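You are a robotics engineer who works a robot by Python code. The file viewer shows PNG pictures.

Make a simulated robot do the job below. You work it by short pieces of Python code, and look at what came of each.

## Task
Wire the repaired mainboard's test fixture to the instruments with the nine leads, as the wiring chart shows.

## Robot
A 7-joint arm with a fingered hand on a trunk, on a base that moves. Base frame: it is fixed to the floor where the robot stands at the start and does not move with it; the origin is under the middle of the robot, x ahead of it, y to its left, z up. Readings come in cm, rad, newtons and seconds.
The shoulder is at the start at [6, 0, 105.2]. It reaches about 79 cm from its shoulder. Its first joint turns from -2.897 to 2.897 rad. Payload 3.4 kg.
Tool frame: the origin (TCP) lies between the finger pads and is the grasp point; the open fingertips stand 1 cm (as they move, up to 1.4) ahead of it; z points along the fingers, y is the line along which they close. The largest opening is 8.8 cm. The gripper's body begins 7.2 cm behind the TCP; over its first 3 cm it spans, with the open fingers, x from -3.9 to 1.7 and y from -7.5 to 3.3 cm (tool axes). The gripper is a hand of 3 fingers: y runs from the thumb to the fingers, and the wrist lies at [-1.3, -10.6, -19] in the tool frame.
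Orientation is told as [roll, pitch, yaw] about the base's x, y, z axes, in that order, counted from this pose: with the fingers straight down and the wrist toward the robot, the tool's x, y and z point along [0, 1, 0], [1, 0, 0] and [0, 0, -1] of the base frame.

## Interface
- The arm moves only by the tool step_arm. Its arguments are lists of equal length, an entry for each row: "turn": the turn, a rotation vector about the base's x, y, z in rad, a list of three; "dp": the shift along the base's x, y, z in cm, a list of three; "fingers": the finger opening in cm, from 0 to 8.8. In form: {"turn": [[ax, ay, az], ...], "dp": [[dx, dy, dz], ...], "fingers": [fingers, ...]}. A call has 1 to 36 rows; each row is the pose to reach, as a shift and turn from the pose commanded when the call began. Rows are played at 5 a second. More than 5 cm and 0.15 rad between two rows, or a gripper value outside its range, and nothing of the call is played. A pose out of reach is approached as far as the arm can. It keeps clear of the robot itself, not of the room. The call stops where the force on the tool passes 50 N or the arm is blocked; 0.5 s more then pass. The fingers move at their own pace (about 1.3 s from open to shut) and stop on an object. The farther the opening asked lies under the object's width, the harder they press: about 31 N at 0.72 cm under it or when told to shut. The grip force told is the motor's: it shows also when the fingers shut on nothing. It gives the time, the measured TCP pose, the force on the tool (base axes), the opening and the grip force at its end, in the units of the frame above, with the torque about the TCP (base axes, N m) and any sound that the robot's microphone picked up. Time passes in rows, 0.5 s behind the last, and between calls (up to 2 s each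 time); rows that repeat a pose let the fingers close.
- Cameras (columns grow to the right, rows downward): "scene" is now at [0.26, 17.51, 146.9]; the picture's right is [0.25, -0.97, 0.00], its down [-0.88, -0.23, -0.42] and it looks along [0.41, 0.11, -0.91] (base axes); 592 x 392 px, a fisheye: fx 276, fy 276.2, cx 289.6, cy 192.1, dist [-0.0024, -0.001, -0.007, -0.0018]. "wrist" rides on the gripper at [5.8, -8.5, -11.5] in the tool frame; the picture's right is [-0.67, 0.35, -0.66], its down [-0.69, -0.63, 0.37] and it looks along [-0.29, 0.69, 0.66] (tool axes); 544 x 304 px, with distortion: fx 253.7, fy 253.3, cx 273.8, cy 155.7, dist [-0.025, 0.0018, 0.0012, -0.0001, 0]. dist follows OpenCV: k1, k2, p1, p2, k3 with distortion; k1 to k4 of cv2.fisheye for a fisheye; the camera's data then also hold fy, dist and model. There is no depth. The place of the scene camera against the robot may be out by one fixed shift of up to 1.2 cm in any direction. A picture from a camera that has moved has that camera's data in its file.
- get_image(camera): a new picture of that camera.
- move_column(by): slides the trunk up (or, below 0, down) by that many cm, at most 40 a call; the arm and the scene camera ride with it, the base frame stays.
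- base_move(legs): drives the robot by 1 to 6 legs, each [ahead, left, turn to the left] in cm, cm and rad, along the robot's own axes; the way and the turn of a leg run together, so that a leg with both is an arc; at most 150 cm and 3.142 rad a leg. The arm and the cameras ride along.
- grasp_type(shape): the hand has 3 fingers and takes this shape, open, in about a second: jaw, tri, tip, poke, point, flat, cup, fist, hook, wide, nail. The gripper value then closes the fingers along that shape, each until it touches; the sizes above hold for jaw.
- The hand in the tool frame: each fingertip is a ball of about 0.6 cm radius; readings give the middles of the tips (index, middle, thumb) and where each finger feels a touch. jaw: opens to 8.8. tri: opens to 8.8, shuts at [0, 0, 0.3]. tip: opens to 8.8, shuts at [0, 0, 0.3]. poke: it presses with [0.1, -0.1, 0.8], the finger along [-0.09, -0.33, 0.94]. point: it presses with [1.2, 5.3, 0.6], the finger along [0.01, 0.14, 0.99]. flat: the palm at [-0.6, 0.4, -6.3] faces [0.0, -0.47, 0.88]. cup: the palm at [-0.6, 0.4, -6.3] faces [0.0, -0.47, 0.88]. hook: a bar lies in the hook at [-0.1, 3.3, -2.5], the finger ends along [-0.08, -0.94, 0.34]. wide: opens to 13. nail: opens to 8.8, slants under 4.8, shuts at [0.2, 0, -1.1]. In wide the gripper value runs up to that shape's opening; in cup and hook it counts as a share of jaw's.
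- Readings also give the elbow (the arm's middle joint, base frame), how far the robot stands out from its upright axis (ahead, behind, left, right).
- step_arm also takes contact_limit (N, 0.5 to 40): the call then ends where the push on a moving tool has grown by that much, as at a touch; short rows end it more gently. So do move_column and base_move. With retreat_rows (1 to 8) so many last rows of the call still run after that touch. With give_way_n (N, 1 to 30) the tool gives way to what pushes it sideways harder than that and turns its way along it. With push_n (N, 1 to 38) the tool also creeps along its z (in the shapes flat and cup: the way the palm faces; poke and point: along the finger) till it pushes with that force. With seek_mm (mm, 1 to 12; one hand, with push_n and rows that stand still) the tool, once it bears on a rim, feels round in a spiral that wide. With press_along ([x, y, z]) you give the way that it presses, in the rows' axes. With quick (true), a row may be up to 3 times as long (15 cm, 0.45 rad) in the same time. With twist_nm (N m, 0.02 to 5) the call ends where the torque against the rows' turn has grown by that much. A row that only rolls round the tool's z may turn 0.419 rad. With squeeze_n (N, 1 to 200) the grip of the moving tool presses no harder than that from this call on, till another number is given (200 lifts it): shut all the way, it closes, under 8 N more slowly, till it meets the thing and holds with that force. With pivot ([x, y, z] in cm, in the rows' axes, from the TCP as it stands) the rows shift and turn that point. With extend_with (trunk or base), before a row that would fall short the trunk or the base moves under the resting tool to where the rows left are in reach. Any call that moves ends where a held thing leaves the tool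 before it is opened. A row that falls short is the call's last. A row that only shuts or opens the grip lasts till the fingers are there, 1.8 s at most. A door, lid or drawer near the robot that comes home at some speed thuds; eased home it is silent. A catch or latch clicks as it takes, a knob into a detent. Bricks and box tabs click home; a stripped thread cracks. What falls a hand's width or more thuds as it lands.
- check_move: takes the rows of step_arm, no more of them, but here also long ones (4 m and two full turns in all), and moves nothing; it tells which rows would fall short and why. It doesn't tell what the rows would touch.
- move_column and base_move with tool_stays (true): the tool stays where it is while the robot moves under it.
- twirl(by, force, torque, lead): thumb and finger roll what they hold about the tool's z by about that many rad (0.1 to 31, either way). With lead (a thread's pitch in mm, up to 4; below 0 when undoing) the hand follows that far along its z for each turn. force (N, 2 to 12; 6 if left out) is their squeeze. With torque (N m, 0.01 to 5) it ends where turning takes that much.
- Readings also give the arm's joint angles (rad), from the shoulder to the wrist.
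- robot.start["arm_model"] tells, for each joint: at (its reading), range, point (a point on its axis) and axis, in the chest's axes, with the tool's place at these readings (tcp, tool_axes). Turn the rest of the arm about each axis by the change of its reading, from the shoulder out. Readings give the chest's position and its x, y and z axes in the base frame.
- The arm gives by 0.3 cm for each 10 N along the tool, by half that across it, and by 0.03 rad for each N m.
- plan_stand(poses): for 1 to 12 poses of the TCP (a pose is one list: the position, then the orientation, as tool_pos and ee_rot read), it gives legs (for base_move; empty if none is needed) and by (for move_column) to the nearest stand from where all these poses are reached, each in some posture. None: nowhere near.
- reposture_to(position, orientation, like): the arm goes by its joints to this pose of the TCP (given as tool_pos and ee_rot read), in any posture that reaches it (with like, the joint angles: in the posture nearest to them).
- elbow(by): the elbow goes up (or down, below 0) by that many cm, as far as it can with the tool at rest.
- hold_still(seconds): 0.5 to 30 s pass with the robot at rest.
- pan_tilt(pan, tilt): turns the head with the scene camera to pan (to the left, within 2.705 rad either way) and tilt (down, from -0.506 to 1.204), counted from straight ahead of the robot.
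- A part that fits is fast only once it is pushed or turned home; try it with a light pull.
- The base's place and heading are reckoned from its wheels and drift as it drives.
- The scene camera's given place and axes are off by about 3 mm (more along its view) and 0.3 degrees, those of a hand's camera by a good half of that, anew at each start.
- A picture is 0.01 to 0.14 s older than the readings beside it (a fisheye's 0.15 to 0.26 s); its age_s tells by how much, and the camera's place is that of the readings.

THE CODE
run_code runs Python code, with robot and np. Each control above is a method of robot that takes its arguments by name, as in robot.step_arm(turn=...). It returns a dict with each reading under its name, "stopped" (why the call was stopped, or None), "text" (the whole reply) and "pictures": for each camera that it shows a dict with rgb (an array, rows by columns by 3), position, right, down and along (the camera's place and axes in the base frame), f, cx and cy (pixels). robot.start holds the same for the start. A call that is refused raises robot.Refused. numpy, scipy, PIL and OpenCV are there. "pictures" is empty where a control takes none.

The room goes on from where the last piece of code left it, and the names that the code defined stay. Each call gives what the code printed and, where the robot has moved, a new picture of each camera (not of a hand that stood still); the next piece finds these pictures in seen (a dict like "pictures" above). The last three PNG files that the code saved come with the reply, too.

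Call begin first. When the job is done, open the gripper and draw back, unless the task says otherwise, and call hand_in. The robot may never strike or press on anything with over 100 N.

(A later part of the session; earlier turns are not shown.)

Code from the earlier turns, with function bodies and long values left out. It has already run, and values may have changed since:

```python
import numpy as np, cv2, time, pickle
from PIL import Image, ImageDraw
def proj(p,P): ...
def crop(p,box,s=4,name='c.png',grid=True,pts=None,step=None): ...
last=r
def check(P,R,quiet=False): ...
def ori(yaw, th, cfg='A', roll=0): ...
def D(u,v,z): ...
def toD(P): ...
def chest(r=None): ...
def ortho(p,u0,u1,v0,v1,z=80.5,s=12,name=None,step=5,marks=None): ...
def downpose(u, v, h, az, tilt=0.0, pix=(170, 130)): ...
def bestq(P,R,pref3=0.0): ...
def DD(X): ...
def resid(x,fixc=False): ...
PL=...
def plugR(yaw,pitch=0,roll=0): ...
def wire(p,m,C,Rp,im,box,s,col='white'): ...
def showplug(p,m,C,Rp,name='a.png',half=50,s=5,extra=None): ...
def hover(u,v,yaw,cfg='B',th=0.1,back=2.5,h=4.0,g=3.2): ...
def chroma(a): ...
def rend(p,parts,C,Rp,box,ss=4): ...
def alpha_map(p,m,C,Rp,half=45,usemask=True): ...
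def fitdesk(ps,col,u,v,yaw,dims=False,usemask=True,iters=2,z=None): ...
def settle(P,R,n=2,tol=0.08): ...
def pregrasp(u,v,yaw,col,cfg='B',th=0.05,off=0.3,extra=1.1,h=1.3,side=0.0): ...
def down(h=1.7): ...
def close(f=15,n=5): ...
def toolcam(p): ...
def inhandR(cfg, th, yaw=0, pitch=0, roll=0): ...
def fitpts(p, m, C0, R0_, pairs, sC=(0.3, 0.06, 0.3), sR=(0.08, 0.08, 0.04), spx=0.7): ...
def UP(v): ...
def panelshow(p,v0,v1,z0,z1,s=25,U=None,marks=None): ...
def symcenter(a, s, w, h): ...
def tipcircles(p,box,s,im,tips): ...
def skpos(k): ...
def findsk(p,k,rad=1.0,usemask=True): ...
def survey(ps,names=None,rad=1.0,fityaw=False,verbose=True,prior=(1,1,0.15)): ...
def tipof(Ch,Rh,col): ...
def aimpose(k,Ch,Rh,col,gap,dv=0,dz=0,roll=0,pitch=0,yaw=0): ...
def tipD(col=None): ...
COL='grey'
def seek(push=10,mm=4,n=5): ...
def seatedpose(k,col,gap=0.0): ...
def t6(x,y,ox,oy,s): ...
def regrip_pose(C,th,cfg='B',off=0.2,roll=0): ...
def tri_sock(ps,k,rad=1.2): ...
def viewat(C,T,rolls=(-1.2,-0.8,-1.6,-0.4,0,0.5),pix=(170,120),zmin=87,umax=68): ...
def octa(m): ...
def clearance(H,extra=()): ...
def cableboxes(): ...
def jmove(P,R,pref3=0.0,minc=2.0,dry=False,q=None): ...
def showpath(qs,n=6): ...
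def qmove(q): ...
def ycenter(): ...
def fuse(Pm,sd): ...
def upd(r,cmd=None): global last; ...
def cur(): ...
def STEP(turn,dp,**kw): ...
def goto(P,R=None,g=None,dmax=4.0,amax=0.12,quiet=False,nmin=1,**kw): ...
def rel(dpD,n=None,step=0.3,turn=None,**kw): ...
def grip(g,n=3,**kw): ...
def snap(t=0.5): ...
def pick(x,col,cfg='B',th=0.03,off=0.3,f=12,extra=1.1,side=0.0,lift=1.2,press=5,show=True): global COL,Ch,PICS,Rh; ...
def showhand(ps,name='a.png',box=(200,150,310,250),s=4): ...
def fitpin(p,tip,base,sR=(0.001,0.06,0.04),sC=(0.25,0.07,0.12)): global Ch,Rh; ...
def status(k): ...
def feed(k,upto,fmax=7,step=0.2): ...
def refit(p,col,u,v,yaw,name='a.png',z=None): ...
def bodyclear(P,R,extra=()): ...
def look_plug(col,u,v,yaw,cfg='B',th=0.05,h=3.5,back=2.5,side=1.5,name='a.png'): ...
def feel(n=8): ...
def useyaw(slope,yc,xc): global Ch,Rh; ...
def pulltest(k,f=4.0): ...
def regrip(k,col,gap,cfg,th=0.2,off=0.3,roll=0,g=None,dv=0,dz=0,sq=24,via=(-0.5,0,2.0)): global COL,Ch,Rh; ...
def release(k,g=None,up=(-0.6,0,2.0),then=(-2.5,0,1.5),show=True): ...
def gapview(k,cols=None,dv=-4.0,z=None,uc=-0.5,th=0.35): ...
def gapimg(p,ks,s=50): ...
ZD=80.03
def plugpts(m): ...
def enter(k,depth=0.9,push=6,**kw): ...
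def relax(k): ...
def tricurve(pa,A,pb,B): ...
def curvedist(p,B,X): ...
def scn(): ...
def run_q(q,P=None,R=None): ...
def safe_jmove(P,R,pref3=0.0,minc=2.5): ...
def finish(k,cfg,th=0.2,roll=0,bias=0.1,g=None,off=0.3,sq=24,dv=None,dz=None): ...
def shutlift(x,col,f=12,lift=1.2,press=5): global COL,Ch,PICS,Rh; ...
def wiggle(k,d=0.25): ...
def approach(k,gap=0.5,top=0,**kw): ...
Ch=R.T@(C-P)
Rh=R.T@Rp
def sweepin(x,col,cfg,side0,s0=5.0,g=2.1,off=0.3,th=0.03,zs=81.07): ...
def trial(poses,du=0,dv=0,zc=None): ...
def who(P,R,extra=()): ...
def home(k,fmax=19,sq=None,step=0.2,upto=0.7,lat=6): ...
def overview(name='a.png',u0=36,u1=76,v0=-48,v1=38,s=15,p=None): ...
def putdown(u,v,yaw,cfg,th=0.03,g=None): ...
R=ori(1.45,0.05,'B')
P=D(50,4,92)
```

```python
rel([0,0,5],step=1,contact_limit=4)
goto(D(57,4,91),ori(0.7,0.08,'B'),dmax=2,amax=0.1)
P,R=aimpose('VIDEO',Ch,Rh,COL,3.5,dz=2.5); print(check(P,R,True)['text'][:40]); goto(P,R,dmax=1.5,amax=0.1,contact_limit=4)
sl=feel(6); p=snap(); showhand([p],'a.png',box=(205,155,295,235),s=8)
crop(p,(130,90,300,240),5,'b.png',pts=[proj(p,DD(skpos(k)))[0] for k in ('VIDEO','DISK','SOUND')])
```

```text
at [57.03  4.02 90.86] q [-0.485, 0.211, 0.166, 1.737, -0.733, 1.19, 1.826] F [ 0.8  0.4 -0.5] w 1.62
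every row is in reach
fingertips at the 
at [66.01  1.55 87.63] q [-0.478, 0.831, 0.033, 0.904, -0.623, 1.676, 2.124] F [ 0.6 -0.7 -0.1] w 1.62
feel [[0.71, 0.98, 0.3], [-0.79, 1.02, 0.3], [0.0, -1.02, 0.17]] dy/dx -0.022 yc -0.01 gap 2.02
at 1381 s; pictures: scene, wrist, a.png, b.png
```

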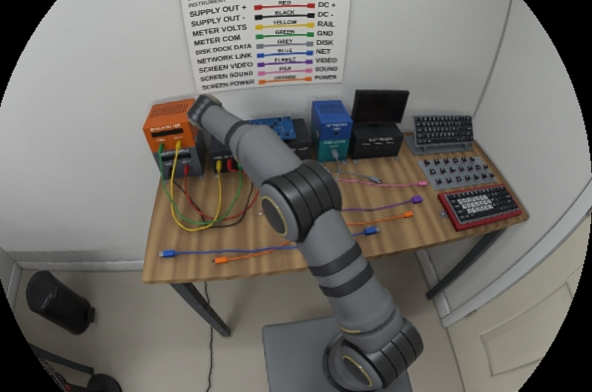

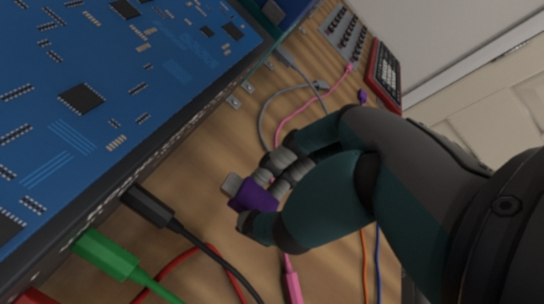

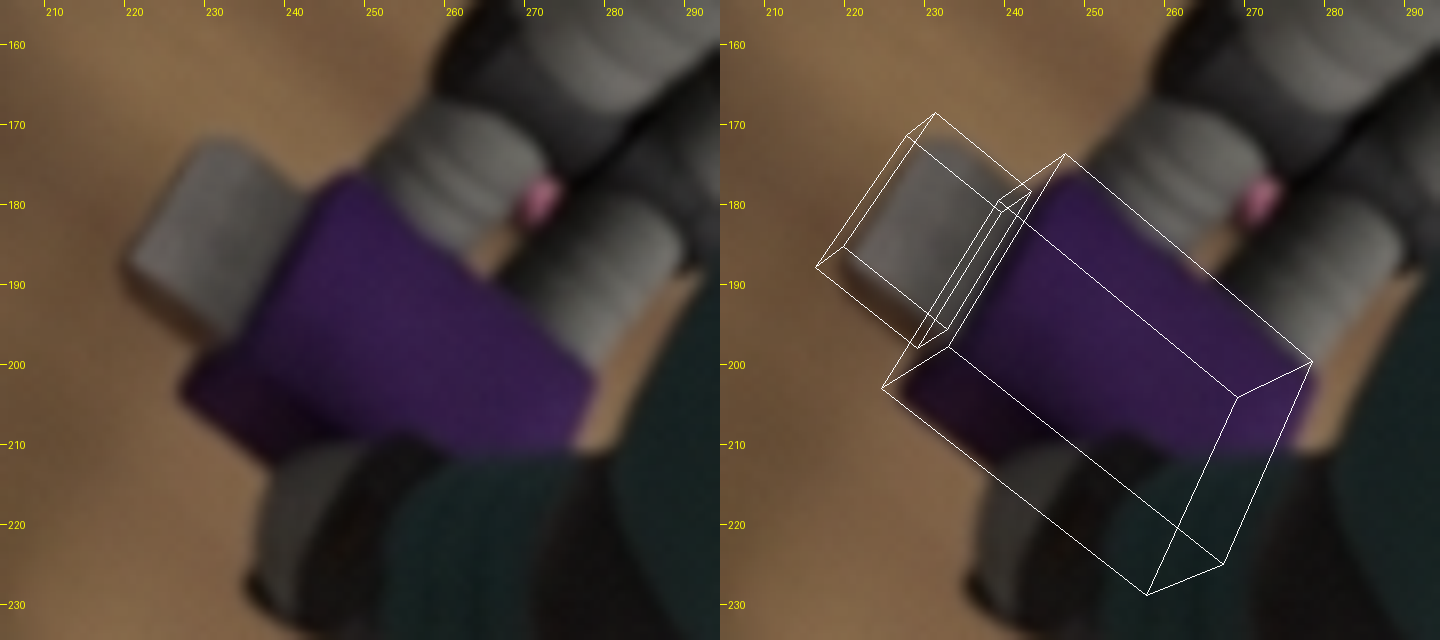

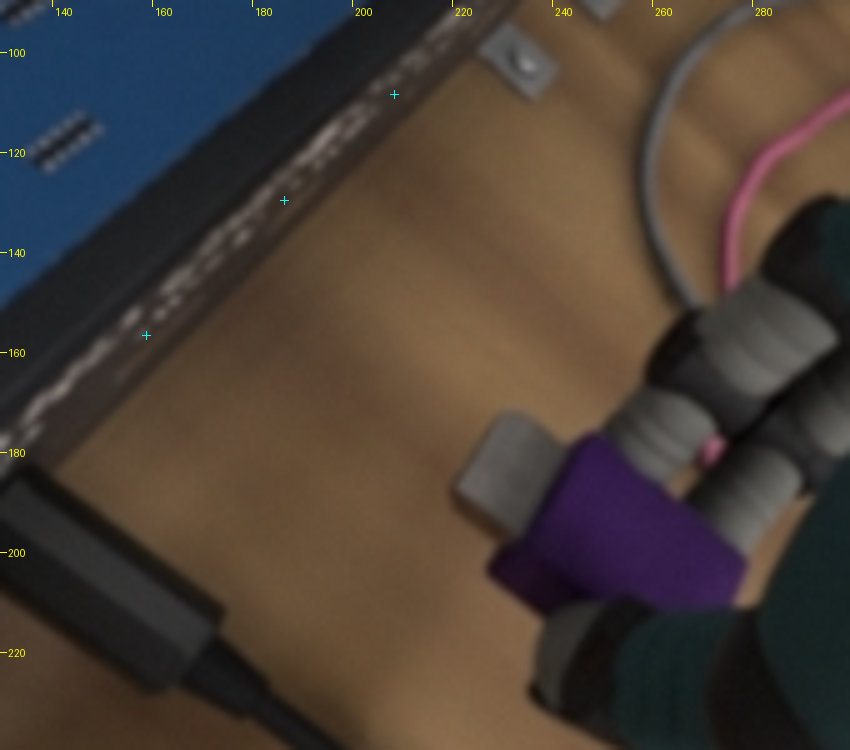

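```python
def fitbox(p,pts,sC=(0.3,0.05,0.2),sR=(0.06,0.06,0.03)):
    global Ch,Rh
    m=PL[COL]; L,W,H,TL,TW,TH=m['L']/2,m['W']/2,m['H']/2,m['TL'],m['TW']/2,m['TH']/2
    def pt(n):
        if n[0]=='t': return (L+TL,TW*(1 if n[1]=='l' else -1),TH*(1 if n[2]=='u' else -1))
        return (L*(1 if n[0]=='f' else -1),W*(1 if n[1]=='l' else -1),H*(1 if n[2]=='u' else -1))
    Ch,Rh=fitpts(toolcam(p),m,Ch,Rh,[(pt(n),px) for n,px in pts.items()],sC=sC,sR=sR); print('Ch',Ch,'tip',tipof(Ch,Rh,COL))
useyaw(sl[0]*0.5,sl[1],sl[2])
fitbox(p,dict(fru=(248.5,174.7),bru=(279.5,201.3),fld=(226,203.5),flu=(234.5,198),tru=(231.5,170.3),tlu=(220.3,186.7)))
showhand([p],'a.png',box=(205,155,295,235),s=8)
P,R=aimpose('VIDEO',Ch,Rh,COL,-1.2); print(check(P,R,True)['text'][:200], who(P,R), trial([(P,R)]))
```

```text
tip in tool [ 2.436 -0.036  0.744]
shift [-0.063  0.013 -0.067] turn deg [ 2.095  1.052 -1.06 ] res [-0.3  0.2 -0.  -0.5 -0.4  0.9 -0.4  0.5  0.5 -0.5  0.5 -0.5]
Ch [0.13  0.002 0.491] tip [2.369 0.018 0.719]
would fall short: row 1 (row 1: the arm is stretched; short by 0.3 cm and 0.0 rad; the last pose is in reach with the trunk moved by 5.0 cm; with extend_with the robot looks for a place from which the [(-0.0, 2, [1.7, -7.5, -7.2], [71.8, 9.3, 92.0], 0.5), (0.4, 2, [1.7, 3.3, -7.2], [71.8, -1.5, 92.4], 0.5), (3.2, 2, [5.8, -8.5, -11.5], [75.4, 10.5, 96.7], 2.0)] [None]
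at 1381 s; pictures: scene, wrist, a.png
```

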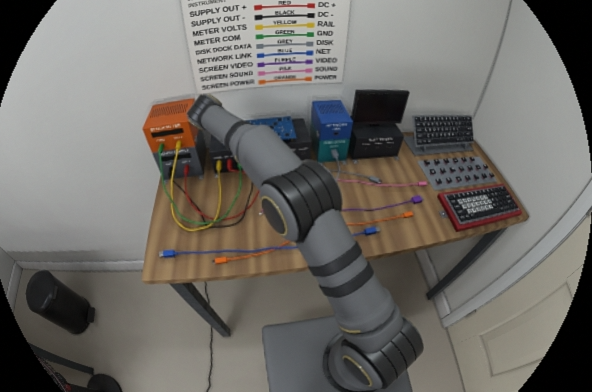

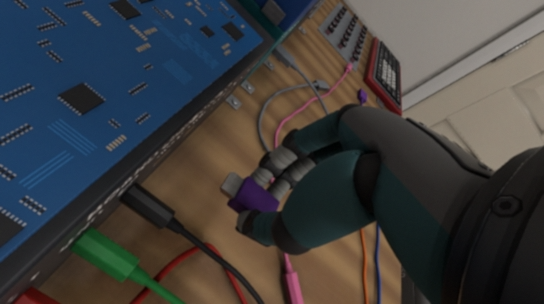

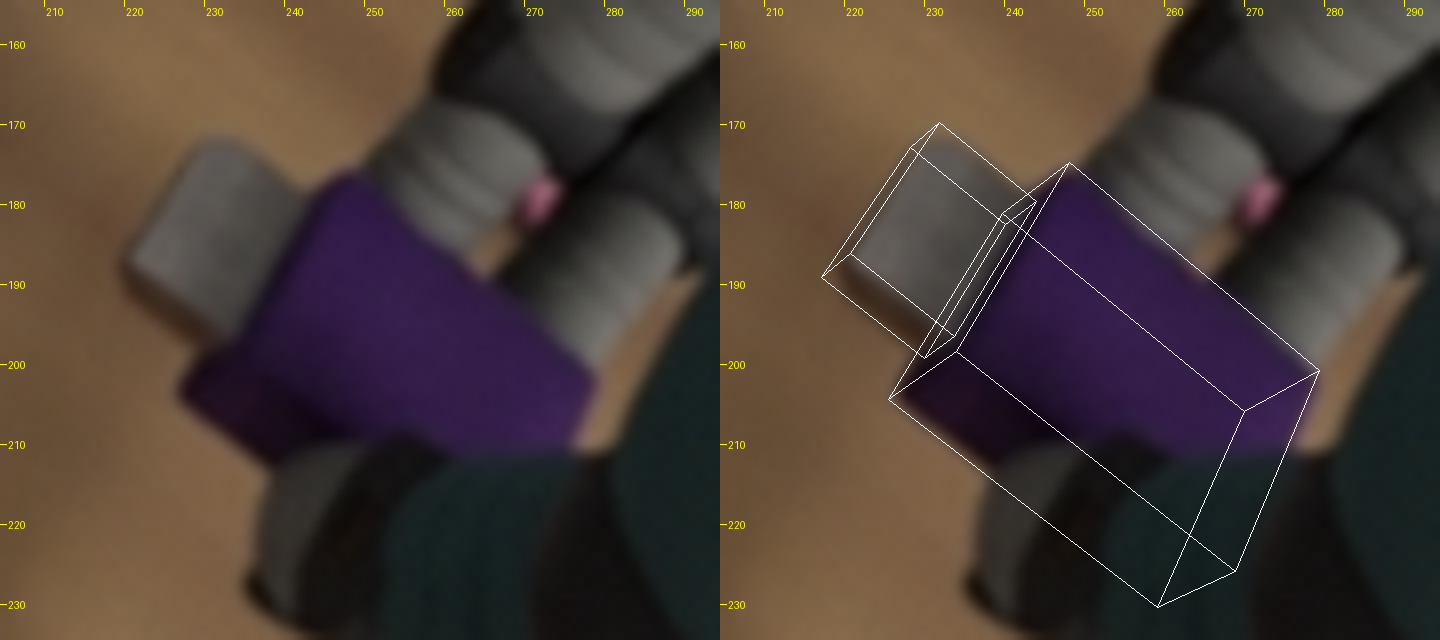

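```python
for zc in (98,103,108,113):
    sh=np.array([0,0,zc-chest()[0][2]]); q=bestq(P-sh,R); print(zc,None if q is None else np.round(q,2))
r=upd(robot.move_column(by=11,tool_stays=True)); print(toD(chest()[0]),toD(cur()[0]),r['stopped'],r['joint angles'],r['touch'])
print(check(P,R,True)['text'][:200])
```

```text
98 [-0.53  1.24 -0.26  0.45 -0.41  1.67  2.02]
103 [-0.54  1.29 -0.28  0.52 -0.38  1.57  2.08]
108 [-0.54  1.41 -0.3   0.46 -0.35  1.52  2.12]
113 None
[ 10.699 -12.666 104.17 ] [66.037  1.585 87.595] None [-0.475, 0.949, 0.037, 1.065, -0.632, 1.449, 2.285] [[0.75, 0.98, 0.34], [-0.87, 1.05, 0.21], [0.05, -1.0, 0.19]]
every row is in reach
fingertips at the last pose, as now bent (base frame): [[85.0, 14.8, 84.8], [83.5, 14.5, 84.7], [83.8, 17.4, 84.8]]
at 1384 s; pictures: scene, wrist
```

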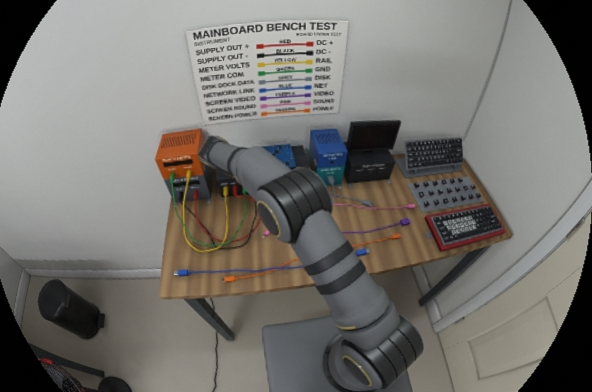

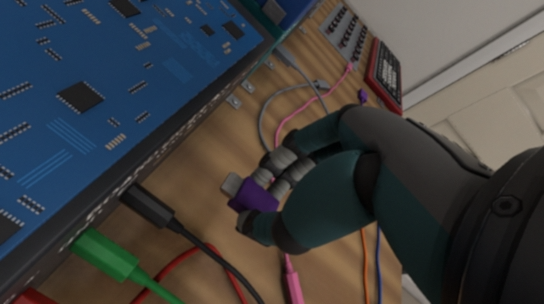

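```python
p=approach('VIDEO',top=2.0)
t,F=feed('VIDEO',0.5,fmax=4.5,step=0.15); print(last['joint angles'])
```

```text
in,left,up [-0.46 -0.04 -0.03] F [-0.1 -0.1 -0.2] T [-0.01  0.    0.01] w 1.41 touch [[0.78, 0.91, 0.41], [-0.72, 1.02, 0.28], [-0.08, -0.99, 0.18]]  
  in,left,up [-0.26 -0.07 -0.03] F [ 0.6  0.2 -0.4] T [-0.03  0.03  0.  ] w 1.34 touch [[0.78, 0.87, 0.35], [-0.69, 0.99, 0.3], [0.16, -0.96, 0.32]]  
  in,left,up [-0.12 -0.1  -0.03] F [-0.7 -1.1  0. ] T [-0.01  0.01  0.02] w 1.34 touch [[0.78, 0.93, 0.35], [-0.69, 1.01, 0.29], [0.05, -1.17, 0.28]]  
  in,left,up [ 0.01 -0.12 -0.06] F [-1.9  0.6 -0.2] T [-0.   -0.02  0.04] w 1.33 touch [[0.76, 0.88, 0.38], [-0.68, 1.02, 0.29], [0.04, -0.92, 0.26]]  
  in,left,up [ 0.14 -0.11 -0.06] F [-2.4 -1.7  0.6] T [-0.03 -0.06  0.  ] w 1.33 touch [[0.8, 1.0, 0.48], [-0.86, 0.98, 0.36], [-0.06, -0.99, 0.29]]  
  in,left,up [ 0.21 -0.01 -0.1 ] F [-4.6 -1.6 -0.7] T [ 0.02 -0.01 -0.02] w 1.33 touch [[0.82, 0.93, 0.42], [-0.8, 1.01, 0.28], [0.0, -1.0, 0.28]]  
[-0.471, 1.201, 0.003, 0.714, -0.648, 1.513, 2.22]
at 1393 s; pictures: scene, wrist
```

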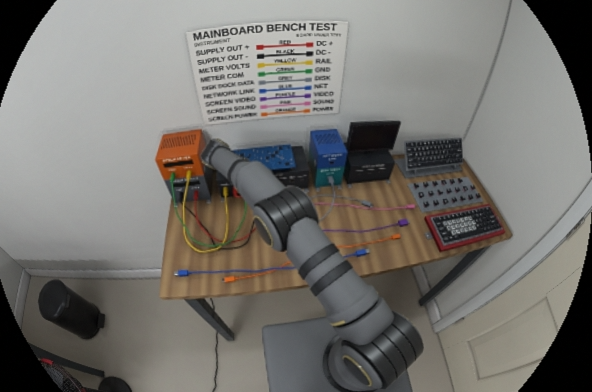

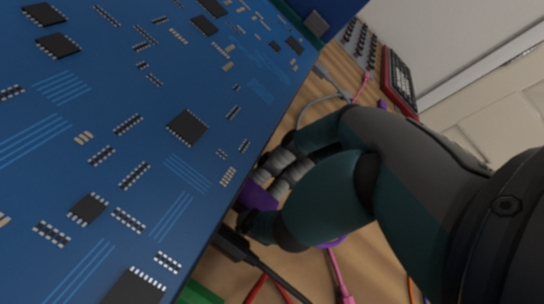

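```python
rel([0.15,-0.04,0],n=2); status('VIDEO'); rel([0.12,0,0],n=2); t,F=status('VIDEO')
```

```text
in,left,up [ 0.32 -0.09 -0.02] F [-5.4 -1.6  0.5] T [ 0.02  0.04 -0.05] w 1.34 touch [[0.78, 0.95, 0.37], [-0.71, 1.01, 0.22], [-0.16, -0.94, 0.29]]  
  in,left,up [ 0.33 -0.12 -0.08] F [-6.8 -2.7 -0.5] T [-0.01  0.04 -0.02] w 1.44 touch [[0.71, 0.98, 0.29], [-0.9, 1.01, 0.31], [-0.07, -1.02, 0.34]]
at 1395 s; pictures: scene, wrist
```

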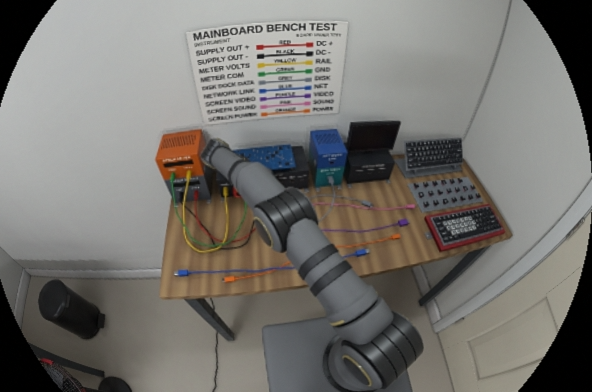

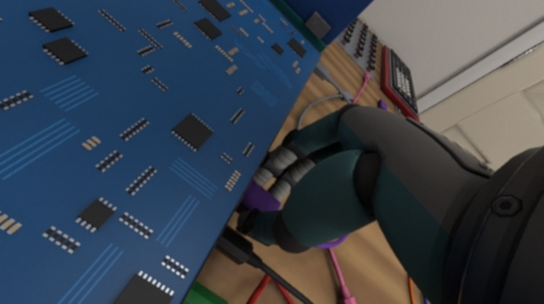

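```python
def probe(k,d=0.25):
    relax(k)
    for ax in (2,1):
        for s in (1,-2,1):
            dd=np.zeros(3); dd[ax]=s*d; rel(dd,n=2); upd(robot.hold_still(seconds=0.5)); status(k)
probe('VIDEO')
```

```text
in,left,up [ 0.22 -0.15 -0.08] F [-0.3 -0.4  0.9] T [-0.01  0.    0.02] w 1.49 touch [[0.63, 1.0, 0.34], [-0.92, 1.07, 0.3], [-0.02, -0.98, 0.29]]  
  in,left,up [ 0.24 -0.14  0.11] F [ 0.2  0.5 -1.9] T [0.01 0.06 0.01] w 1.5 touch [[0.71, 0.96, 0.26], [-0.88, 1.04, 0.3], [-0.04, -0.99, 0.34]]  
  in,left,up [ 0.2  -0.13 -0.3 ] F [-1.7 -2.   1. ] T [ 0.01 -0.02 -0.01] w 1.52 touch [[0.67, 0.94, 0.28], [-0.72, 1.13, 0.27], [-0.07, -0.97, 0.22]]  
  in,left,up [ 0.24 -0.07  0.01] F [-0.8 -1.7 -1.1] T [ 0.02  0.02 -0.02] w 1.53 touch [[0.73, 0.97, 0.29], [-0.67, 0.96, 0.2], [0.0, -1.06, 0.19]]  
  in,left,up [0.24 0.   0.09] F [-3.9 -3.4 -0.6] T [-0.01  0.01 -0.04] w 1.55 touch [[0.75, 1.01, 0.29], [-0.69, 1.0, 0.18], [0.0, -0.97, 0.17]]  
  in,left,up [ 0.3  -0.3   0.07] F [-1.5  0.7 -0.4] T [0.03 0.05 0.04] w 1.56 touch [[0.76, 0.85, 0.29], [-0.71, 1.01, 0.16], [-0.07, -1.1, 0.33]]  
  in,left,up [ 0.19 -0.01  0.07] F [-1.6 -0.7 -1. ] T [-0.01 -0.03 -0.03] w 1.6 touch [[0.7, 0.94, 0.29], [-0.71, 1.09, 0.23], [-0.03, -1.1, 0.16]]
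at 1405 s; pictures: scene, wrist
```

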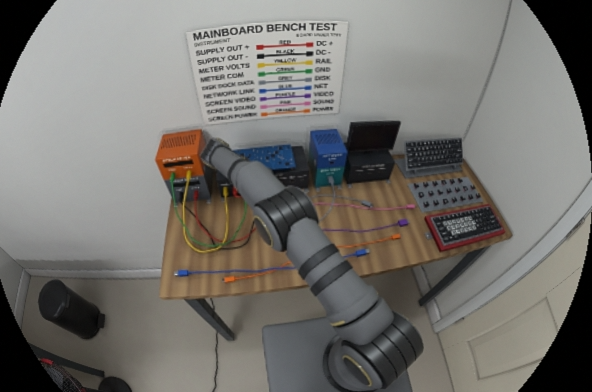

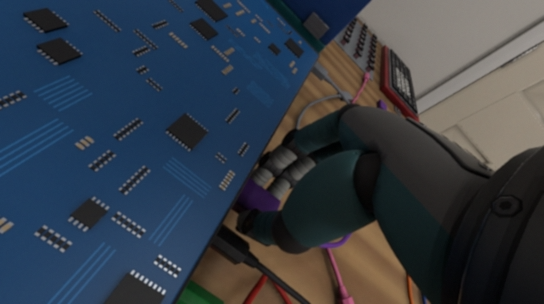

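```python
t,F=status('VIDEO'); rel([0,-0.24-t[1],-0.08-t[2]],n=2)
for i in range(5):
    r=rel([0.15,0,0],n=2); t,F=status('VIDEO')
    if 'snap' in str(r.get('heard','')) or -F[0]>12 or r['gripper_force']<9: break
print(last['gripper_force'],last['joint angles'])
```

```text
in,left,up [ 0.19 -0.01  0.07] F [-1.6 -0.7 -1. ] T [-0.01 -0.03 -0.03] w 1.6 touch [[0.7, 0.94, 0.29], [-0.71, 1.09, 0.23], [-0.03, -1.1, 0.16]]  
  in,left,up [ 0.37 -0.32 -0.14] F [-5.5  0.6  0.2] T [-0.   -0.01  0.06] w 1.61 touch [[0.71, 0.86, 0.27], [-0.84, 1.04, 0.18], [-0.09, -1.0, 0.14]]  
  in,left,up [ 0.4  -0.22 -0.12] F [-5.8  0.8  1.4] T [0.   0.   0.02] w 1.59 touch [[0.7, 0.91, 0.26], [-0.8, 1.1, 0.12], [-0.08, -0.96, 0.12]]  
  in,left,up [ 0.45 -0.2  -0.13] F [-8.5  0.9  0.3] T [0.03 0.04 0.05] w 1.58 touch [[0.75, 0.9, 0.32], [-0.84, 1.11, 0.31], [-0.04, -0.97, 0.26]]  
  in,left,up [ 0.61 -0.16 -0.05] F [-11.4   0.7   0.5] T [ 0.05  0.02 -0.01] w 1.57 touch [[0.65, 0.89, 0.25], [-0.95, 1.03, 0.33], [-0.07, -1.01, 0.09]]  
  in,left,up [ 0.62 -0.32 -0.01] F [-12.4   0.5   0.7] T [0.02 0.01 0.02] w 1.57 touch [[0.66, 0.87, 0.39], [-0.88, 1.1, 0.25], [-0.17, -1.04, 0.13]]  
15.1 [-0.466, 1.241, -0.002, 0.642, -0.642, 1.532, 2.19]
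at 1409 s; pictures: scene, wrist
```

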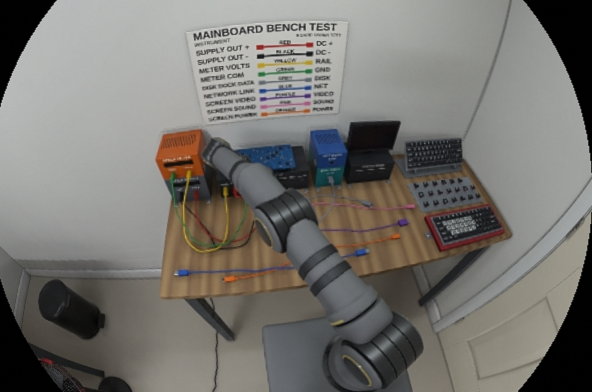

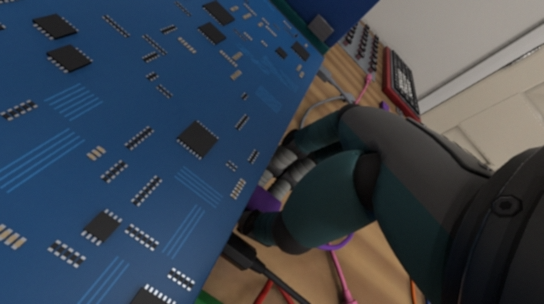

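```python
ok=home('VIDEO',fmax=22,sq=24,step=0.15)
```

```text
in,left,up [ 0.63 -0.36  0.01] F [-11.7   0.1   0.8] T [0.01 0.04 0.04] w 1.35 touch [[0.66, 0.95, 0.25], [-0.75, 1.07, 0.21], [-0.04, -1.02, 0.16]]  
  in,left,up [ 0.66 -0.28 -0.06] F [-13.3  -1.    1.7] T [-0.02  0.04  0.07] w 1.35 touch [[0.59, 0.9, 0.36], [-0.92, 0.96, 0.19], [-0.17, -0.99, 0.22]]  
  in,left,up [ 0.94 -0.34 -0.06] F [-10.1   1.4   1.3] T [0.04 0.04 0.02] w 1.34 touch [[0.65, 0.91, 0.34], [-0.75, 0.99, 0.22], [-0.11, -0.99, 0.26]] snap 
SNAP grip 24.3
at 1412 s; pictures: scene, wrist
```

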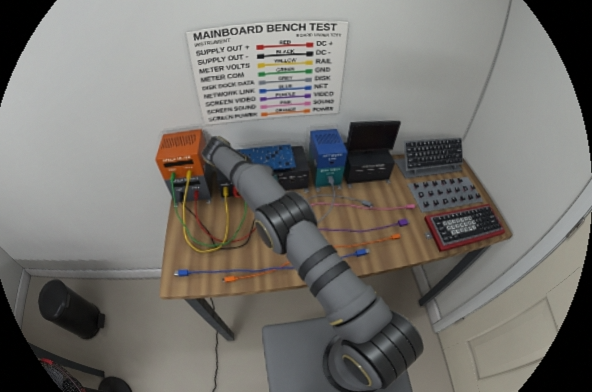

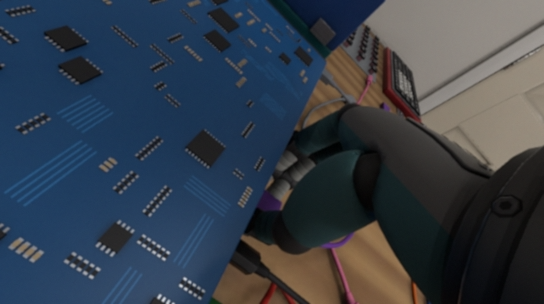

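```python
pulltest('VIDEO'); grip(2.1,3); rel([0,-0.12,0],n=1); status('VIDEO')
p=release('VIDEO',g=2.35,up=(-1.0,0,1.8),then=(-5,0,1.5))
```

```text
in,left,up [ 0.6  -0.3  -0.07] F [ 5.8  4.5 -0.5] T [ 0.03 -0.05  0.1 ] w 1.26 touch [[0.72, 0.94, 0.3], [-0.84, 0.89, 0.3], [0.09, -1.09, 0.29]]  
  in,left,up [ 0.75 -0.33 -0.11] F [-0.1  0.7  0.2] T [0.01 0.01 0.  ] w 2.19 touch [None, None, [-0.05, -1.25, 0.22]]  
  in,left,up [ 0.75 -0.34 -0.15] F [-0.   0.3 -0.2] T [-0.01  0.    0.01] w 2.48 touch [None, None, [0.05, -1.09, 0.14]]
at 1426 s; pictures: scene, wrist, a.png
```

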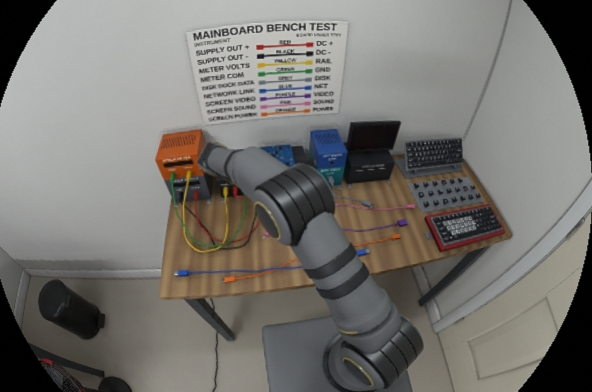

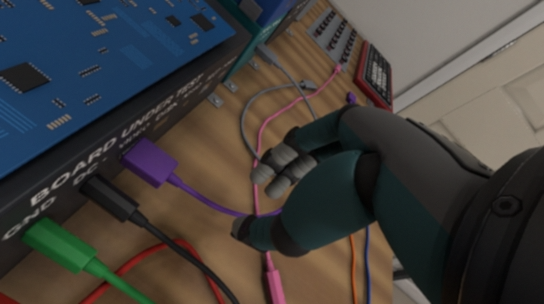

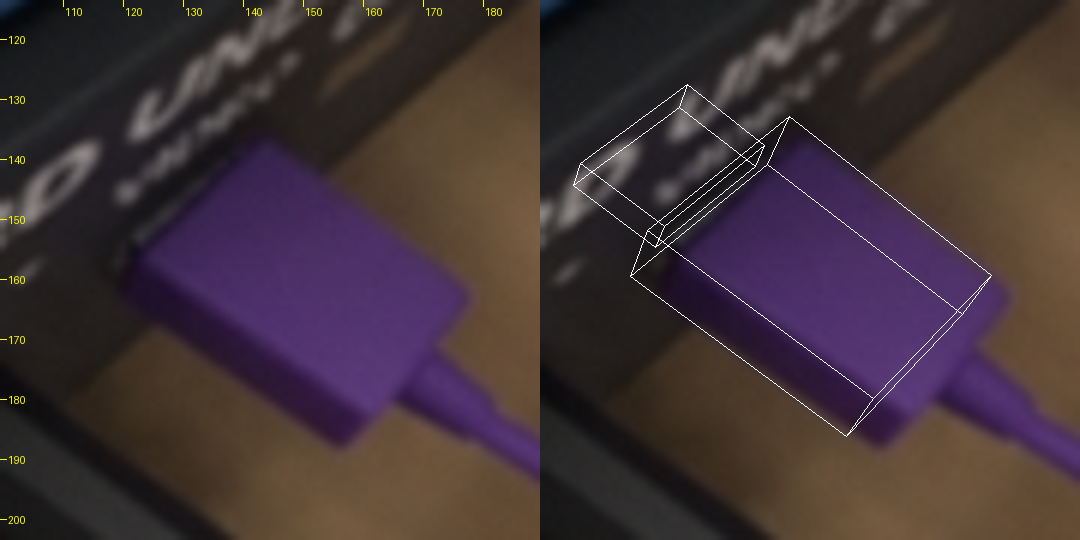

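```python
P,R=gapview('VIDEO',dv=-4.5,uc=-0.7); print(toD(P),bodyclear(P,R),check(P,R,True)['text'][:50])
goto(P,R,quiet=True,dmax=1.5,contact_limit=4); p=snap(); print(toD(p['position']))
Image.fromarray(gapimg(p,['GND','DC-','VIDEO'],s=70)).save('a.png')
c=proj(p,DD(skpos('VIDEO')))[0].astype(int); crop(p,(max(c[0]-90,0),c[1]-50,c[0]+70,c[1]+100),6,'b.png')
```

```text
[69.863 -3.015 89.467] 5.510670711700795 every row is in reach
fingertips at the last pose,
[ 71.424   5.352 101.966]
at 1430 s; pictures: scene, wrist, a.png, b.png
```

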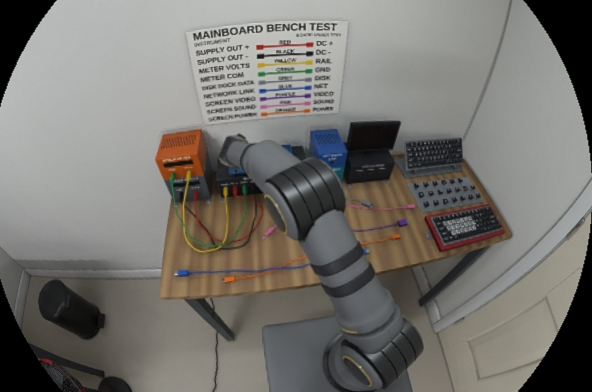

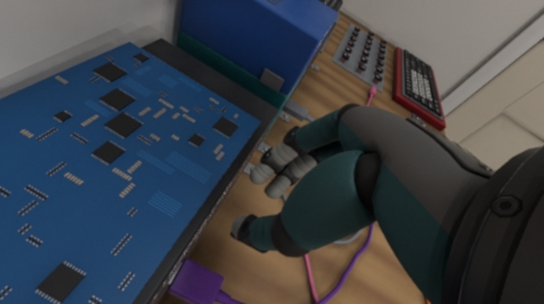

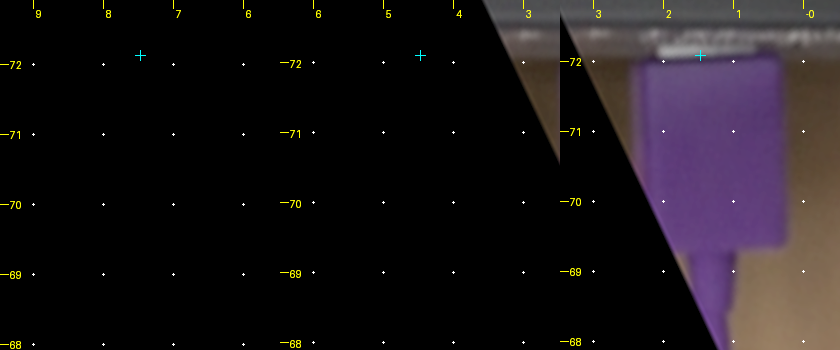

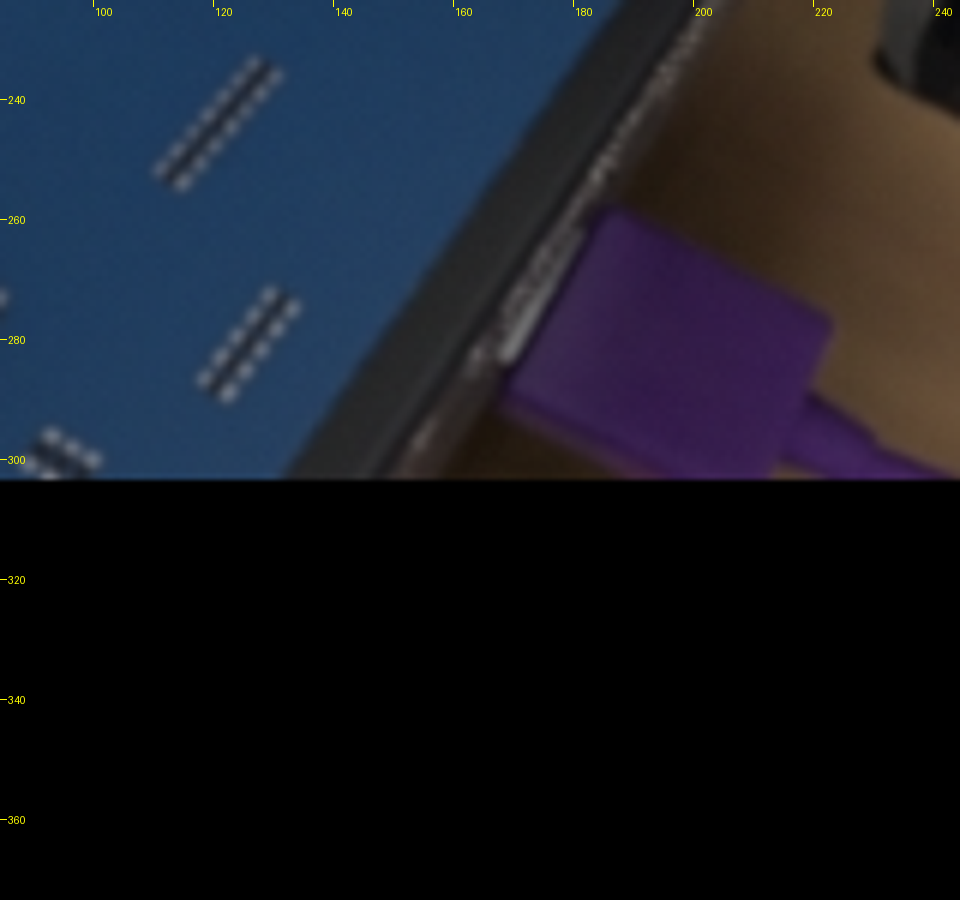

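```python
regrip('VIDEO','purple',0.15,'B',th=0.18,off=0.35,roll=0.03,g=2.3,dv=-0.13,dz=0.08,via=(-0.4,0,2.2)); print(last['gripper_force'],last['fingertips'])
def firm(k,fmax=18,step=0.15,n=9):
    for i in range(n):
        r=rel([step,0,0],n=2); t,F=status(k)
        if -F[0]>fmax or r['gripper_force']<10 or np.hypot(F[1],F[2])>6: break
firm('VIDEO'); relax('VIDEO')
```

```text
Ch [ 0.336 -0.102  0.38 ]
  in,left,up [ 0.8  -0.15  0.08] F [0.8 1.4 0.2] T [-0.01 -0.04  0.06] w 1.19 touch [[0.69, 0.89, 0.32], [-0.65, 1.04, 0.3], [0.01, -1.09, 0.21]]  
24.3 [[0.64, 1.21, 0.3], [-0.73, 1.31, 0.31], [0.06, -1.36, 0.25]]
  in,left,up [ 0.93 -0.15  0.09] F [-1.1  1.4  1.3] T [0.   0.02 0.02] w 1.19 touch [[0.68, 0.95, 0.28], [-0.68, 0.93, 0.33], [0.0, -0.96, 0.12]]  
  in,left,up [ 1.01 -0.19  0.07] F [-4.   1.4 -0.5] T [ 0.03 -0.02 -0.01] w 1.16 touch [[0.63, 0.89, 0.26], [-0.74, 0.97, 0.32], [-0.1, -0.94, 0.2]]  
  in,left,up [ 1.05 -0.21  0.06] F [-7.3  0.8  1.1] T [-0.   -0.02 -0.03] w 1.16 touch [[0.58, 0.86, 0.3], [-0.7, 0.98, 0.3], [-0.09, -0.96, 0.15]]  
  in,left,up [ 1.07 -0.22  0.07] F [-11.1  -0.9   1.2] T [ 0.    0.03 -0.04] w 1.19 touch [[0.58, 0.87, 0.35], [-0.61, 0.97, 0.25], [-0.09, -1.06, 0.22]]  
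  in,left,up [ 1.18 -0.15  0.  ] F [-14.5  -0.6   1.9] T [-0.03  0.03 -0.05] w 1.19 touch [[0.55, 0.85, 0.29], [-0.56, 1.04, 0.36], [-0.11, -1.17, 0.21]]  
  in,left,up [ 1.24 -0.13  0.16] F [-16.2   1.6   1.7] T [ 0.    0.07 -0.05] w 1.17 touch [[0.6, 0.93, 0.43], [-0.67, 0.93, 0.28], [-0.09, -1.03, 0.29]]  
  in,left,up [ 1.31 -0.1  -0.04] F [-17.8   2.9   2.7] T [-0.03  0.05 -0.14] w 1.16 touch [[0.52, 0.86, 0.29], [-0.76, 0.9, 0.27], [-0.2, -1.08, 0.26]]  
  in,left,up [ 1.53 -0.16  0.12] F [-19.9   1.5   2.8] T [ 0.02  0.1  -0.18] w 1.14 touch [[0.67, 0.87, 0.45], [-0.73, 0.93, 0.26], [-0.42, -1.13, 0.18]]  
  in,left,up [ 1.16 -0.17  0.14] F [-1.4  2.8  2.6] T [ 0.02  0.01 -0.05] w 1.12 touch [[0.65, 0.87, 0.47], [-0.67, 0.92, 0.24], [-0.24, -1.07, 0.2]]
at 1444 s; pictures: scene, wrist
```

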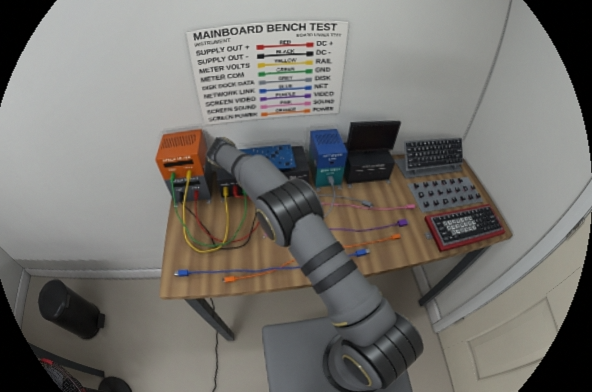

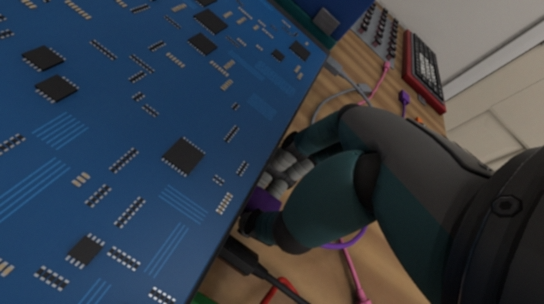

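```python
grip(2.35,4); status('VIDEO'); rel([-0.6,0,2.2],step=0.4,contact_limit=4)
P,R=gapview('VIDEO',dv=-1.0,uc=-0.7); goto(P,R,quiet=True,dmax=1.5,contact_limit=4); p=snap(); print(toD(p['position']))
Image.fromarray(gapimg(p,['DC-','VIDEO'],s=90)).save('a.png')
c=proj(p,DD(skpos('VIDEO')))[0].astype(int); crop(p,(max(c[0]-70,0),c[1]-40,c[0]+70,min(c[1]+90,304)),7,'b.png')
```

```text
in,left,up [ 1.18 -0.17  0.16] F [0.2 0.3 0.6] T [-0.01  0.01  0.  ] w 2.34 touch None  
[ 71.497   8.688 102.227]
at 1451 s; pictures: scene, wrist, a.png, b.png
```

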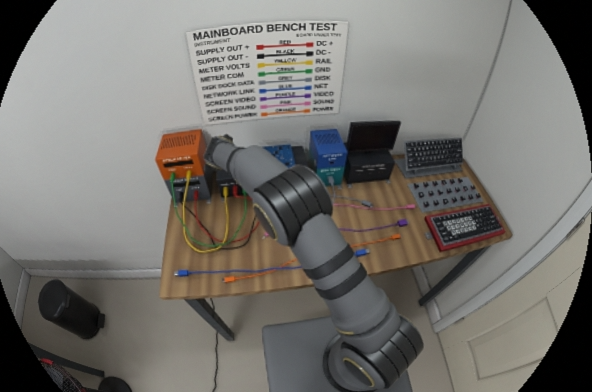

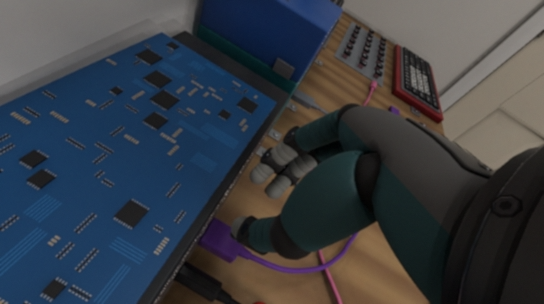

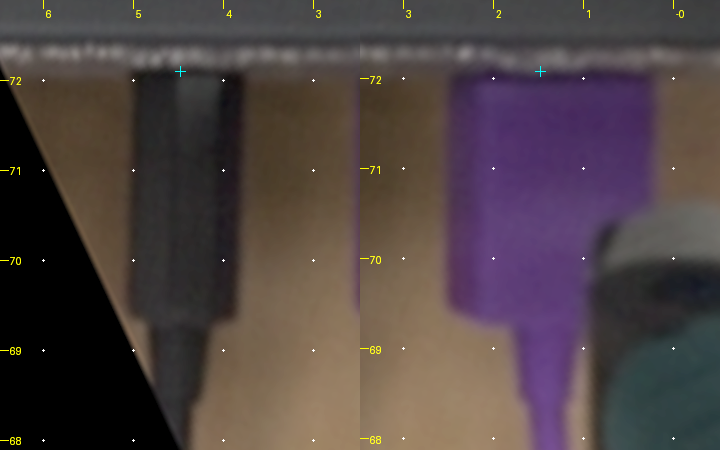

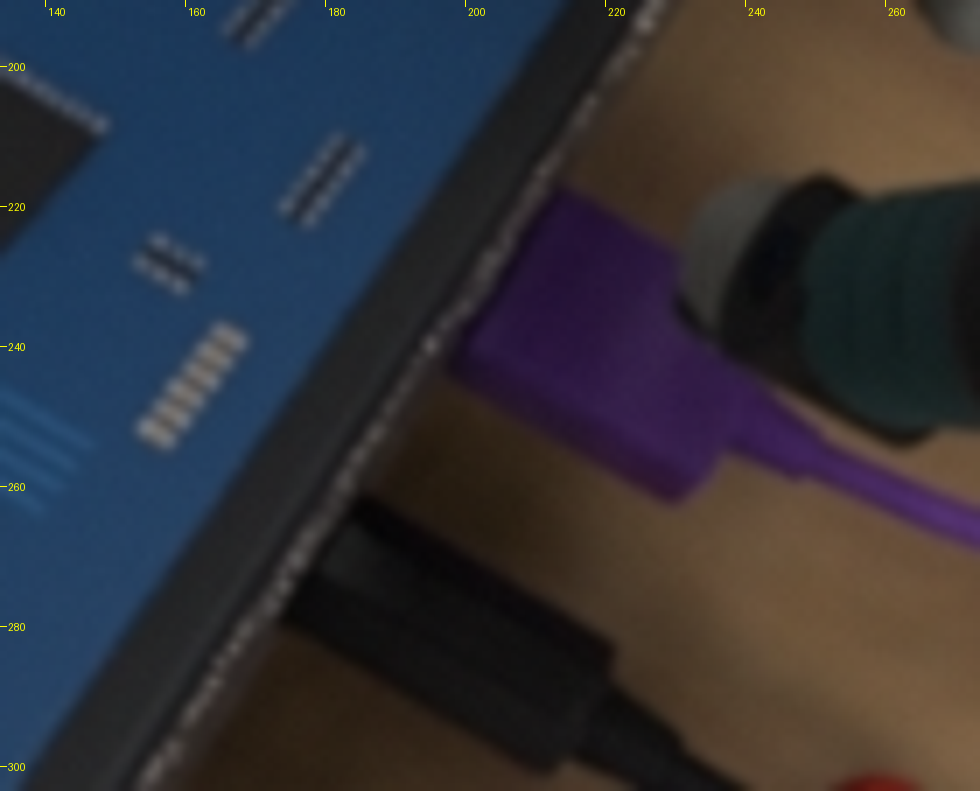

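```python
rel([-8,-2,6],step=2,contact_limit=5)
r=upd(robot.move_column(by=-8,tool_stays=True)); print(toD(chest()[0]))
P,R=downpose(57,-22,113,-0.8); safe_jmove(P,R); p2=snap()
ortho(p2,38,74,-50,6,z=80.5,s=20,name='a.png')
```

```text
[ 10.738 -12.743  96.34 ]
  at [ 55.5 -19.4  97.7] [0.138, -0.007, -0.25, 1.845, 0.283, 1.108, 1.082]
at 1461 s; pictures: scene, wrist, a.png
```

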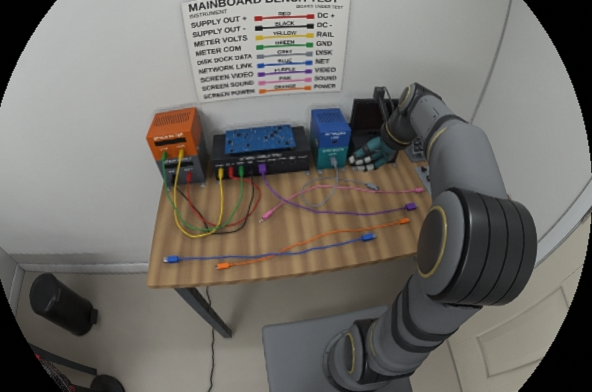

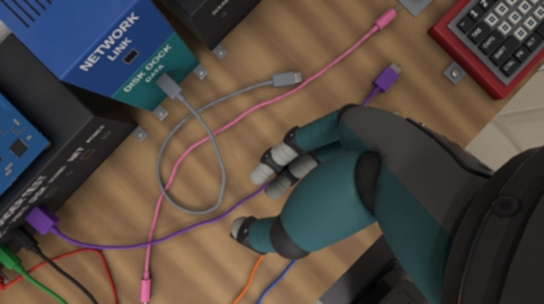

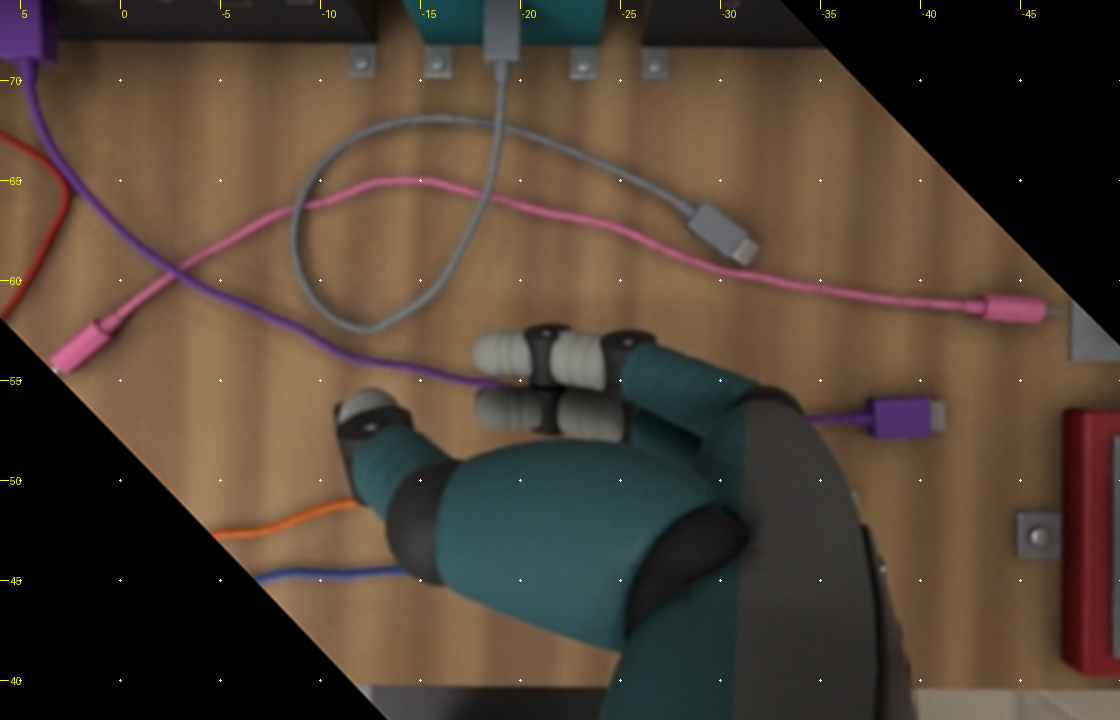

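```python
R=ori(-2.2,0.05,'A'); P=D(61,-29,90)
print(trial([(D(62.5,-29.8,81),R),(P,R),(D(53,-4.5,81),ori(0.3,0.05,'A')),(D(53,-4.5,81),ori(0.7,0.05,'A')),(D(42,-30,108),ori(-1.6,0.05,'A'))]),bodyclear(D(64.5,-27,81),R))
safe_jmove(P,R); grip(2.4,2)
x,p=look_plug('grey',62.5,-29.8,-2.2,'A',back=0)
```

```text
[(0.65, 0.27), (0.67, 0.51), (0.7, 1.13), (0.53, 1.33), (0.63, 1.2)] 2.5209881343447194
  at [ 61.  -28.8  90. ] [0.19, 0.188, -0.099, 1.89, -0.476, 0.51, 0.681]
clear 6.4
fit [ 62.604 -29.799  -2.192] 0.008 [0.12, 0.293, -0.166, 1.946, -0.609, 0.367, 0.86]
at 1467 s; pictures: scene, wrist, a.png
```

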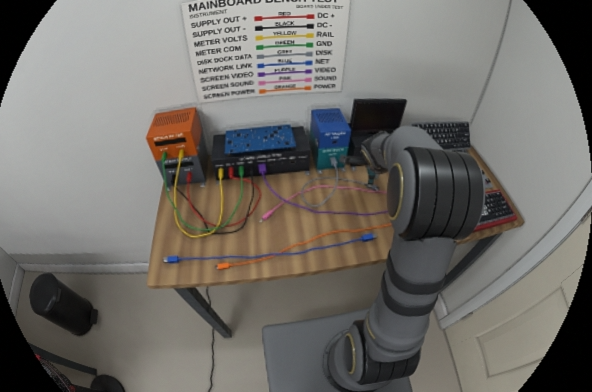

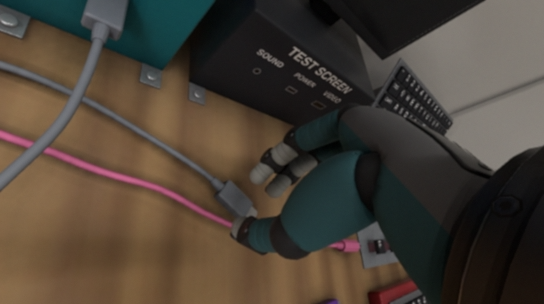

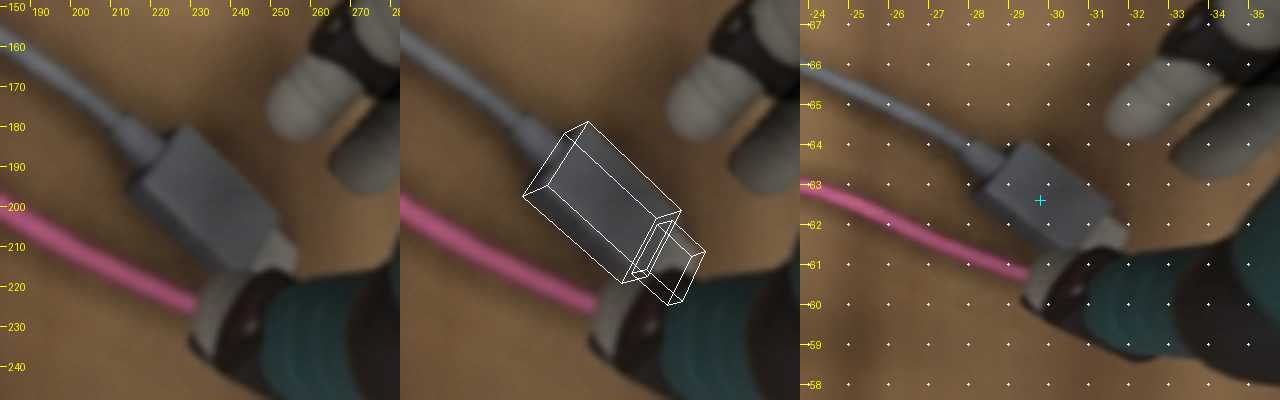

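```python
def slidein(x,col,cfg,s0=-3.0,g=2.2,th=0.04,off=0.15,side0=0.0,zs=81.05):
    a=np.array([np.cos(x[2]),np.sin(x[2])]); b=np.array([-a[1],a[0]]); c=np.array(x[:2]); R=ori(x[2],th,cfg)
    c=c+b*(-0.1 if cfg=='B' else 0.1); L=c+a*s0+b*side0
    goto(D(*L,84.5),R,g=g,dmax=2,quiet=True,contact_limit=5); goto(D(*L,81.8),R,dmax=1,quiet=True,contact_limit=3)
    r=rel([0,0,-1.0],step=0.12,contact_limit=2); print('landed',cur()[0][2],r.get('touch'))
    goto(D(*L,zs),R,quiet=True)
    goto(D(*(c-a*off),zs),R,dmax=0.3,quiet=True,contact_limit=4); p2=snap(); print(toD(cur()[0]),last.get('touch'))
    showplug(p2,PL[col],D(x[0],x[1],ZD+PL[col]['H']/2),plugR(x[2]),half=45,s=5); return p2
x=[62.6,-29.8,-2.19]
p2=slidein(x,'grey','A',g=2.3,side0=0.1)
```

```text
landed 81.0 [[1.07, 1.79, 1.04], None, None]
[ 62.681 -29.829  81.099] [[1.04, 1.82, 1.02], None, None]
at 1476 s; pictures: scene, wrist, a.png
```

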